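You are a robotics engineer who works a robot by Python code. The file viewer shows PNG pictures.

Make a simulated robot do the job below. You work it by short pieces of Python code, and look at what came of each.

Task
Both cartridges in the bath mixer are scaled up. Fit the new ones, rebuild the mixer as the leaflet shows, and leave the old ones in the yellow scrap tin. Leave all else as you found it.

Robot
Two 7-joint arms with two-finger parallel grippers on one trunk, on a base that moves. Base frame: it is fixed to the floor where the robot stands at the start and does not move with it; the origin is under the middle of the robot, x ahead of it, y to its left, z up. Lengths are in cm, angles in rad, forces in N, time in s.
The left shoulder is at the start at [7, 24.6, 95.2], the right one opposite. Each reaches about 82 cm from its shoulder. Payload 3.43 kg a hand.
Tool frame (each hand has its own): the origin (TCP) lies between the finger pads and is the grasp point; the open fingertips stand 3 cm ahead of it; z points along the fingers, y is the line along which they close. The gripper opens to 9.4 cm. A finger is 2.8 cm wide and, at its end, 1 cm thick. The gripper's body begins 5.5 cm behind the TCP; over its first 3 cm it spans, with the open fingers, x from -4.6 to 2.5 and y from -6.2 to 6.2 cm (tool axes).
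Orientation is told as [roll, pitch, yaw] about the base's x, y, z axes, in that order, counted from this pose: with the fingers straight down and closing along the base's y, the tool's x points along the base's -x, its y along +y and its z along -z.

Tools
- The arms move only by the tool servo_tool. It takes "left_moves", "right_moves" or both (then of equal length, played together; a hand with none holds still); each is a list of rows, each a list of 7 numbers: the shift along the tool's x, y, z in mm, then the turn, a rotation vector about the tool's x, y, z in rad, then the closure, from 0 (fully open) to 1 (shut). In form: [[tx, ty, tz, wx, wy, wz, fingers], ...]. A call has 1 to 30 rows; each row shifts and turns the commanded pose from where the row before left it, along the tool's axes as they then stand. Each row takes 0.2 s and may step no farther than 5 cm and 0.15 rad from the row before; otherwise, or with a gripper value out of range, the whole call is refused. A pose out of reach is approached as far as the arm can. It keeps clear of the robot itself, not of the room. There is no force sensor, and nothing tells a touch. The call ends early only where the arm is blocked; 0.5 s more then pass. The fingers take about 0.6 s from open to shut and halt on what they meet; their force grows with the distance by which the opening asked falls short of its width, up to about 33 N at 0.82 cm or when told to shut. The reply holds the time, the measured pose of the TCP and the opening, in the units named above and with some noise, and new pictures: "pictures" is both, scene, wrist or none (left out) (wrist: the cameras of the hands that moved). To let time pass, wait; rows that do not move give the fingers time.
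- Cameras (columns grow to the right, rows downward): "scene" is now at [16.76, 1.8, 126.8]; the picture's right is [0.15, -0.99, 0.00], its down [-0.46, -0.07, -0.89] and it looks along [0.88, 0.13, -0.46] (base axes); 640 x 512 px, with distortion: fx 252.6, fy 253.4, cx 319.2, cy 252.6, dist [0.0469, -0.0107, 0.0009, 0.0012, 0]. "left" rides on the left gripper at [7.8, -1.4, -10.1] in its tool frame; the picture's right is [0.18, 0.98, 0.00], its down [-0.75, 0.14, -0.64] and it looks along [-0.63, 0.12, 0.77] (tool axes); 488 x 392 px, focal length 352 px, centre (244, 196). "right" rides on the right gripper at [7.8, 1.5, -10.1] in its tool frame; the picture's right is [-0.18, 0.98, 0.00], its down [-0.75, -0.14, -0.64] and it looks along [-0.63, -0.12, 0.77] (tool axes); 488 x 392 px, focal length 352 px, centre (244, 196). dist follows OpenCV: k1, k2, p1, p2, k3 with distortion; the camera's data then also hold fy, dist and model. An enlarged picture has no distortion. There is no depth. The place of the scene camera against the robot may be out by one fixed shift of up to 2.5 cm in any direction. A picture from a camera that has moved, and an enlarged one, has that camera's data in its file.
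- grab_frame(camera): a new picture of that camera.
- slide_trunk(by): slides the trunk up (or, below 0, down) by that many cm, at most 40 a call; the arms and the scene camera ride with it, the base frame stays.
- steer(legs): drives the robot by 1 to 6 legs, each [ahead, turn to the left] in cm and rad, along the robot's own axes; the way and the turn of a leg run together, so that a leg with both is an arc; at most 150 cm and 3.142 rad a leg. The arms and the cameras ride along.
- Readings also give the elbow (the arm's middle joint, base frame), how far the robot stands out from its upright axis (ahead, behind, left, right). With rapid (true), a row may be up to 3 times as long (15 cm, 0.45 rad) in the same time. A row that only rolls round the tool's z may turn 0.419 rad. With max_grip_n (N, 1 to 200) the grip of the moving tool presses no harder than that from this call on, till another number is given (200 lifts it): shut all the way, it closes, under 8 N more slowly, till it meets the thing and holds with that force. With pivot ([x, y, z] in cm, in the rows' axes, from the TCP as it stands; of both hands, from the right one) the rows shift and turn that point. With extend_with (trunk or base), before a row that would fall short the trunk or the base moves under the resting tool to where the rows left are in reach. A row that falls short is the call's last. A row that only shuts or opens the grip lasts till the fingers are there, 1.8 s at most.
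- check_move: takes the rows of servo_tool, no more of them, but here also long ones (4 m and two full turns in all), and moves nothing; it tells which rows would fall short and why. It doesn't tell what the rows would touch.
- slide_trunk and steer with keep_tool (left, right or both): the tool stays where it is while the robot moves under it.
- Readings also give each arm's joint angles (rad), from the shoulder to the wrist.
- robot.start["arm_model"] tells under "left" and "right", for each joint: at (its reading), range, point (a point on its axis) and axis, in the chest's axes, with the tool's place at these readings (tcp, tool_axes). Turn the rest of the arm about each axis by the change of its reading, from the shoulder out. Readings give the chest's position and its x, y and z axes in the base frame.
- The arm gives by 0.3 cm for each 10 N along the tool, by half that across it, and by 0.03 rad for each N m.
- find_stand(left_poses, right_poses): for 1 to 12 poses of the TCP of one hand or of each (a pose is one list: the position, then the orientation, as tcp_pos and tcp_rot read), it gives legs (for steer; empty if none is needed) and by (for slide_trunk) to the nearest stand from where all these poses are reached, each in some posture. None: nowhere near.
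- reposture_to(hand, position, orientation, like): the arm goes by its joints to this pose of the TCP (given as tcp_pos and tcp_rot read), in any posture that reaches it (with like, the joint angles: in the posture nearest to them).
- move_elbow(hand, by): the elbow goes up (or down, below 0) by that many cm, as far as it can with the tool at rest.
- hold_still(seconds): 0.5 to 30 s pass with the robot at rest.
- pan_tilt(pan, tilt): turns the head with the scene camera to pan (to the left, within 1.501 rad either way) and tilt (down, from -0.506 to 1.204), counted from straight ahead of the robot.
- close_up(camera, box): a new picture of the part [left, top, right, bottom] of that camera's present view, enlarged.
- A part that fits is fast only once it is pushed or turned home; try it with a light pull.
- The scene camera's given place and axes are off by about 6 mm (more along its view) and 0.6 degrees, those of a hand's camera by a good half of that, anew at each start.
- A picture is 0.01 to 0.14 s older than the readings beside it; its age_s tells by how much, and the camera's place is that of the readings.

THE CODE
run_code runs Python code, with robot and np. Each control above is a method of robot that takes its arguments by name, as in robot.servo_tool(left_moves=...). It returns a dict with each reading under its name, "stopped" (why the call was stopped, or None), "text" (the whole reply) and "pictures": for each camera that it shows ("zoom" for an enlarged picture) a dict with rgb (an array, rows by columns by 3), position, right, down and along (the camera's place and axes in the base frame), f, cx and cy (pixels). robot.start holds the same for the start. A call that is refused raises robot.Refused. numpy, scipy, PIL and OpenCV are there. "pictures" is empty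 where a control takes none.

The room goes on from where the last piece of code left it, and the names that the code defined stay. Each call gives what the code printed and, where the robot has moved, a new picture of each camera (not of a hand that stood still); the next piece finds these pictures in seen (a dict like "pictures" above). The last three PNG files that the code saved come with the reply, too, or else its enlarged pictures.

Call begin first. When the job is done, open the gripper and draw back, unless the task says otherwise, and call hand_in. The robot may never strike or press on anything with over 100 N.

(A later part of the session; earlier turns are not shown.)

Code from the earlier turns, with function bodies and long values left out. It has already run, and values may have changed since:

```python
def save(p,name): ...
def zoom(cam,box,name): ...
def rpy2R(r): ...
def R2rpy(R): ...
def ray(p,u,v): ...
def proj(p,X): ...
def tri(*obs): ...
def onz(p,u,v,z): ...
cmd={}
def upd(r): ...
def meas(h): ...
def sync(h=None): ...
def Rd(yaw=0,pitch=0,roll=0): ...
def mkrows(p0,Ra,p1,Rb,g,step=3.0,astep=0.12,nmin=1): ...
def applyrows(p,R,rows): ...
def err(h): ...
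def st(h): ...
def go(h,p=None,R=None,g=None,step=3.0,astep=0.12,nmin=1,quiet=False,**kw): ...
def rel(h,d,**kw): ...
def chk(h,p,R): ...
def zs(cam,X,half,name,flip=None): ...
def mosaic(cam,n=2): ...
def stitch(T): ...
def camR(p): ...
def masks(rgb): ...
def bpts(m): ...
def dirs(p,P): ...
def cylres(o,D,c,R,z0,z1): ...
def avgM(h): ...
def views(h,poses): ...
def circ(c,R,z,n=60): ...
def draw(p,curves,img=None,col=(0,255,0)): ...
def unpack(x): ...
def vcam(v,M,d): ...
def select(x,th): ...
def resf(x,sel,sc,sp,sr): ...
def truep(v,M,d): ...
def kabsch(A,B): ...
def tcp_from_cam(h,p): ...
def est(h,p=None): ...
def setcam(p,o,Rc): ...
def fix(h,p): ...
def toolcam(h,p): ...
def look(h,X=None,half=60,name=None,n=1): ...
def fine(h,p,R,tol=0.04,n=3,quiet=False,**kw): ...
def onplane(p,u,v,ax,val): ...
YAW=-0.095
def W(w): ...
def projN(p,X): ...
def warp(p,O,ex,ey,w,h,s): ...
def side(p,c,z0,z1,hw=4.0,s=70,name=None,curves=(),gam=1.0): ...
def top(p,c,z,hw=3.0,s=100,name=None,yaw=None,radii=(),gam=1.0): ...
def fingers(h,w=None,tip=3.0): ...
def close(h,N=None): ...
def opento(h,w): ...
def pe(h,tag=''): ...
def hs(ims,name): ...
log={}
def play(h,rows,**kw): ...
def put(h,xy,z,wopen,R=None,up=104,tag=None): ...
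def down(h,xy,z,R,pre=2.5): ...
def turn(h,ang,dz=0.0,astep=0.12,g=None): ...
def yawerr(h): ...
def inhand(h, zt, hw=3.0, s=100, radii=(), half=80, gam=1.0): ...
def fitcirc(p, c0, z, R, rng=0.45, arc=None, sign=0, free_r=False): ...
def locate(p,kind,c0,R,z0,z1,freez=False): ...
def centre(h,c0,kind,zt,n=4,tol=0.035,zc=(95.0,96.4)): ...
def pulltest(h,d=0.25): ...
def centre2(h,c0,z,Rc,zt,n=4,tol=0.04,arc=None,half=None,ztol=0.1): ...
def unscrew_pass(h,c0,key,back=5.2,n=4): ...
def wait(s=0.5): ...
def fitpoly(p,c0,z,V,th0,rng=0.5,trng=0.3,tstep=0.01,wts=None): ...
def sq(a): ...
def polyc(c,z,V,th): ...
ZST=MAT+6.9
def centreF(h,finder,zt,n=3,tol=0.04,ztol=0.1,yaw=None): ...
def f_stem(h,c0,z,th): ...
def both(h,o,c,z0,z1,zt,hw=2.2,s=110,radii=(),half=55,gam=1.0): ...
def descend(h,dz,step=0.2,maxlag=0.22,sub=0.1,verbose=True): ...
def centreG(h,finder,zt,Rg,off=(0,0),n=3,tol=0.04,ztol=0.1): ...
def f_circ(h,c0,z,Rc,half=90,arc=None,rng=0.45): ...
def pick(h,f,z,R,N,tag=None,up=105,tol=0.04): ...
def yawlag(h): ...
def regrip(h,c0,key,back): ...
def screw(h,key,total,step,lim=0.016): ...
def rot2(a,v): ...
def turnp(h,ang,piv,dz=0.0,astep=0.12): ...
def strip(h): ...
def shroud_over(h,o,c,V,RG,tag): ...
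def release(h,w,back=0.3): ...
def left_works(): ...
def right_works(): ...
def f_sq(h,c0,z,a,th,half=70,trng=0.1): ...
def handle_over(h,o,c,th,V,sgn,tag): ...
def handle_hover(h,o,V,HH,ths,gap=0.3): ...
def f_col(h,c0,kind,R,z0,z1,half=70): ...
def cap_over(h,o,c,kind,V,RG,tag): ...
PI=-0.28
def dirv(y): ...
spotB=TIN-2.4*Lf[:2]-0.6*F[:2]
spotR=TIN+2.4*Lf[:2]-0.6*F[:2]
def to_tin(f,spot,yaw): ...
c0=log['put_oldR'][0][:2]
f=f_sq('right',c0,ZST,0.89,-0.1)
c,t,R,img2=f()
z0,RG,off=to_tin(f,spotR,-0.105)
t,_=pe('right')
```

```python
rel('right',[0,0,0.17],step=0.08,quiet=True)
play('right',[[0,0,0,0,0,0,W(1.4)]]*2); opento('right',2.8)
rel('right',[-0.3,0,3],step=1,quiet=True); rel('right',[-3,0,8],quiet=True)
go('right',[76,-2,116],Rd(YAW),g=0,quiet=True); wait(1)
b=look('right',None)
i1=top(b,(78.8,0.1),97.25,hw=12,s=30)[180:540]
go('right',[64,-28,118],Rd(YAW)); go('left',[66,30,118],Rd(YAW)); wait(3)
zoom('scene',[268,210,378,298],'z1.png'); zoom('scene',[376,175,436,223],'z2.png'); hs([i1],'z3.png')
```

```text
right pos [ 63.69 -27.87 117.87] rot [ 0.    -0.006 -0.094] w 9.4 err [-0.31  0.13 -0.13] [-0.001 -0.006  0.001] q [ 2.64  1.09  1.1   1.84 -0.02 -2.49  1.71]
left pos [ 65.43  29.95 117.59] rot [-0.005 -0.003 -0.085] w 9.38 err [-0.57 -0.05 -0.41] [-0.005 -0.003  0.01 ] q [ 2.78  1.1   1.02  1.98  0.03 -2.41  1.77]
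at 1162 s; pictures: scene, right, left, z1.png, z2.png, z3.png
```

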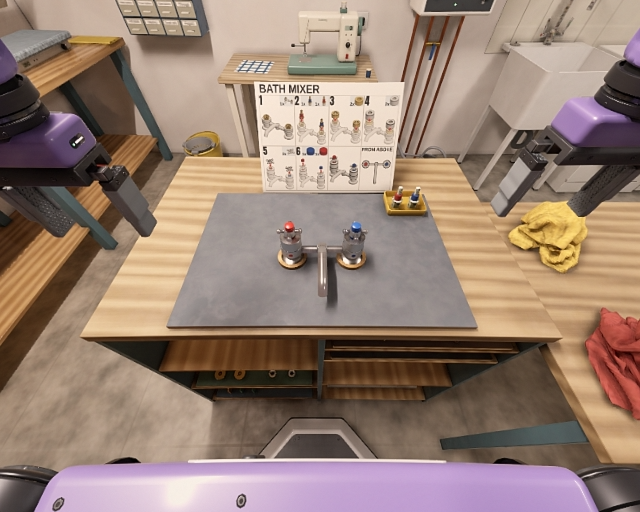

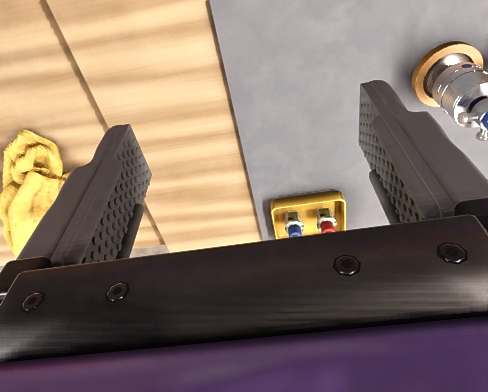

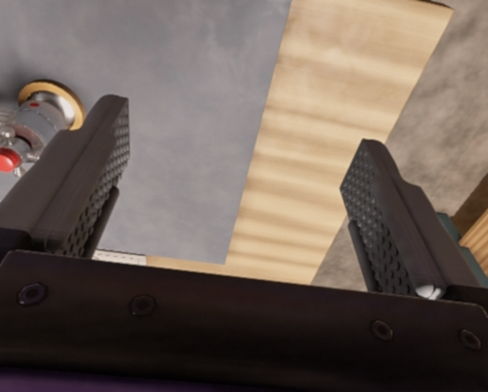

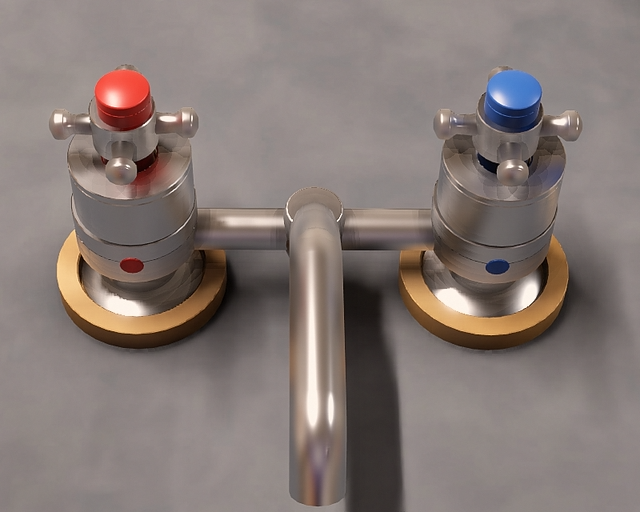

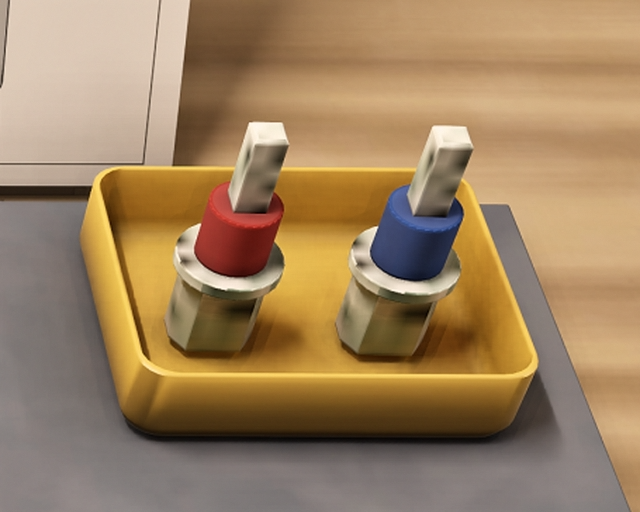

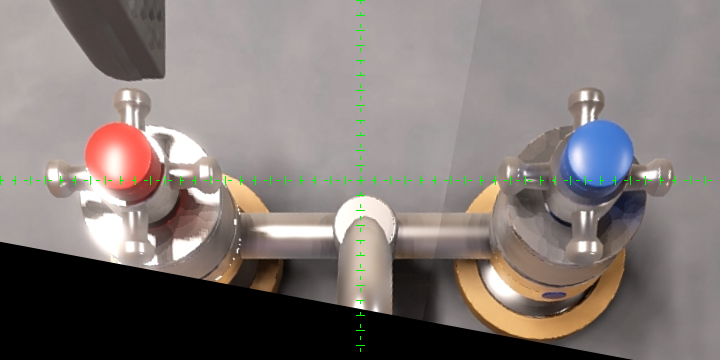

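Request:
hand_in()

```text
Handed in.
```

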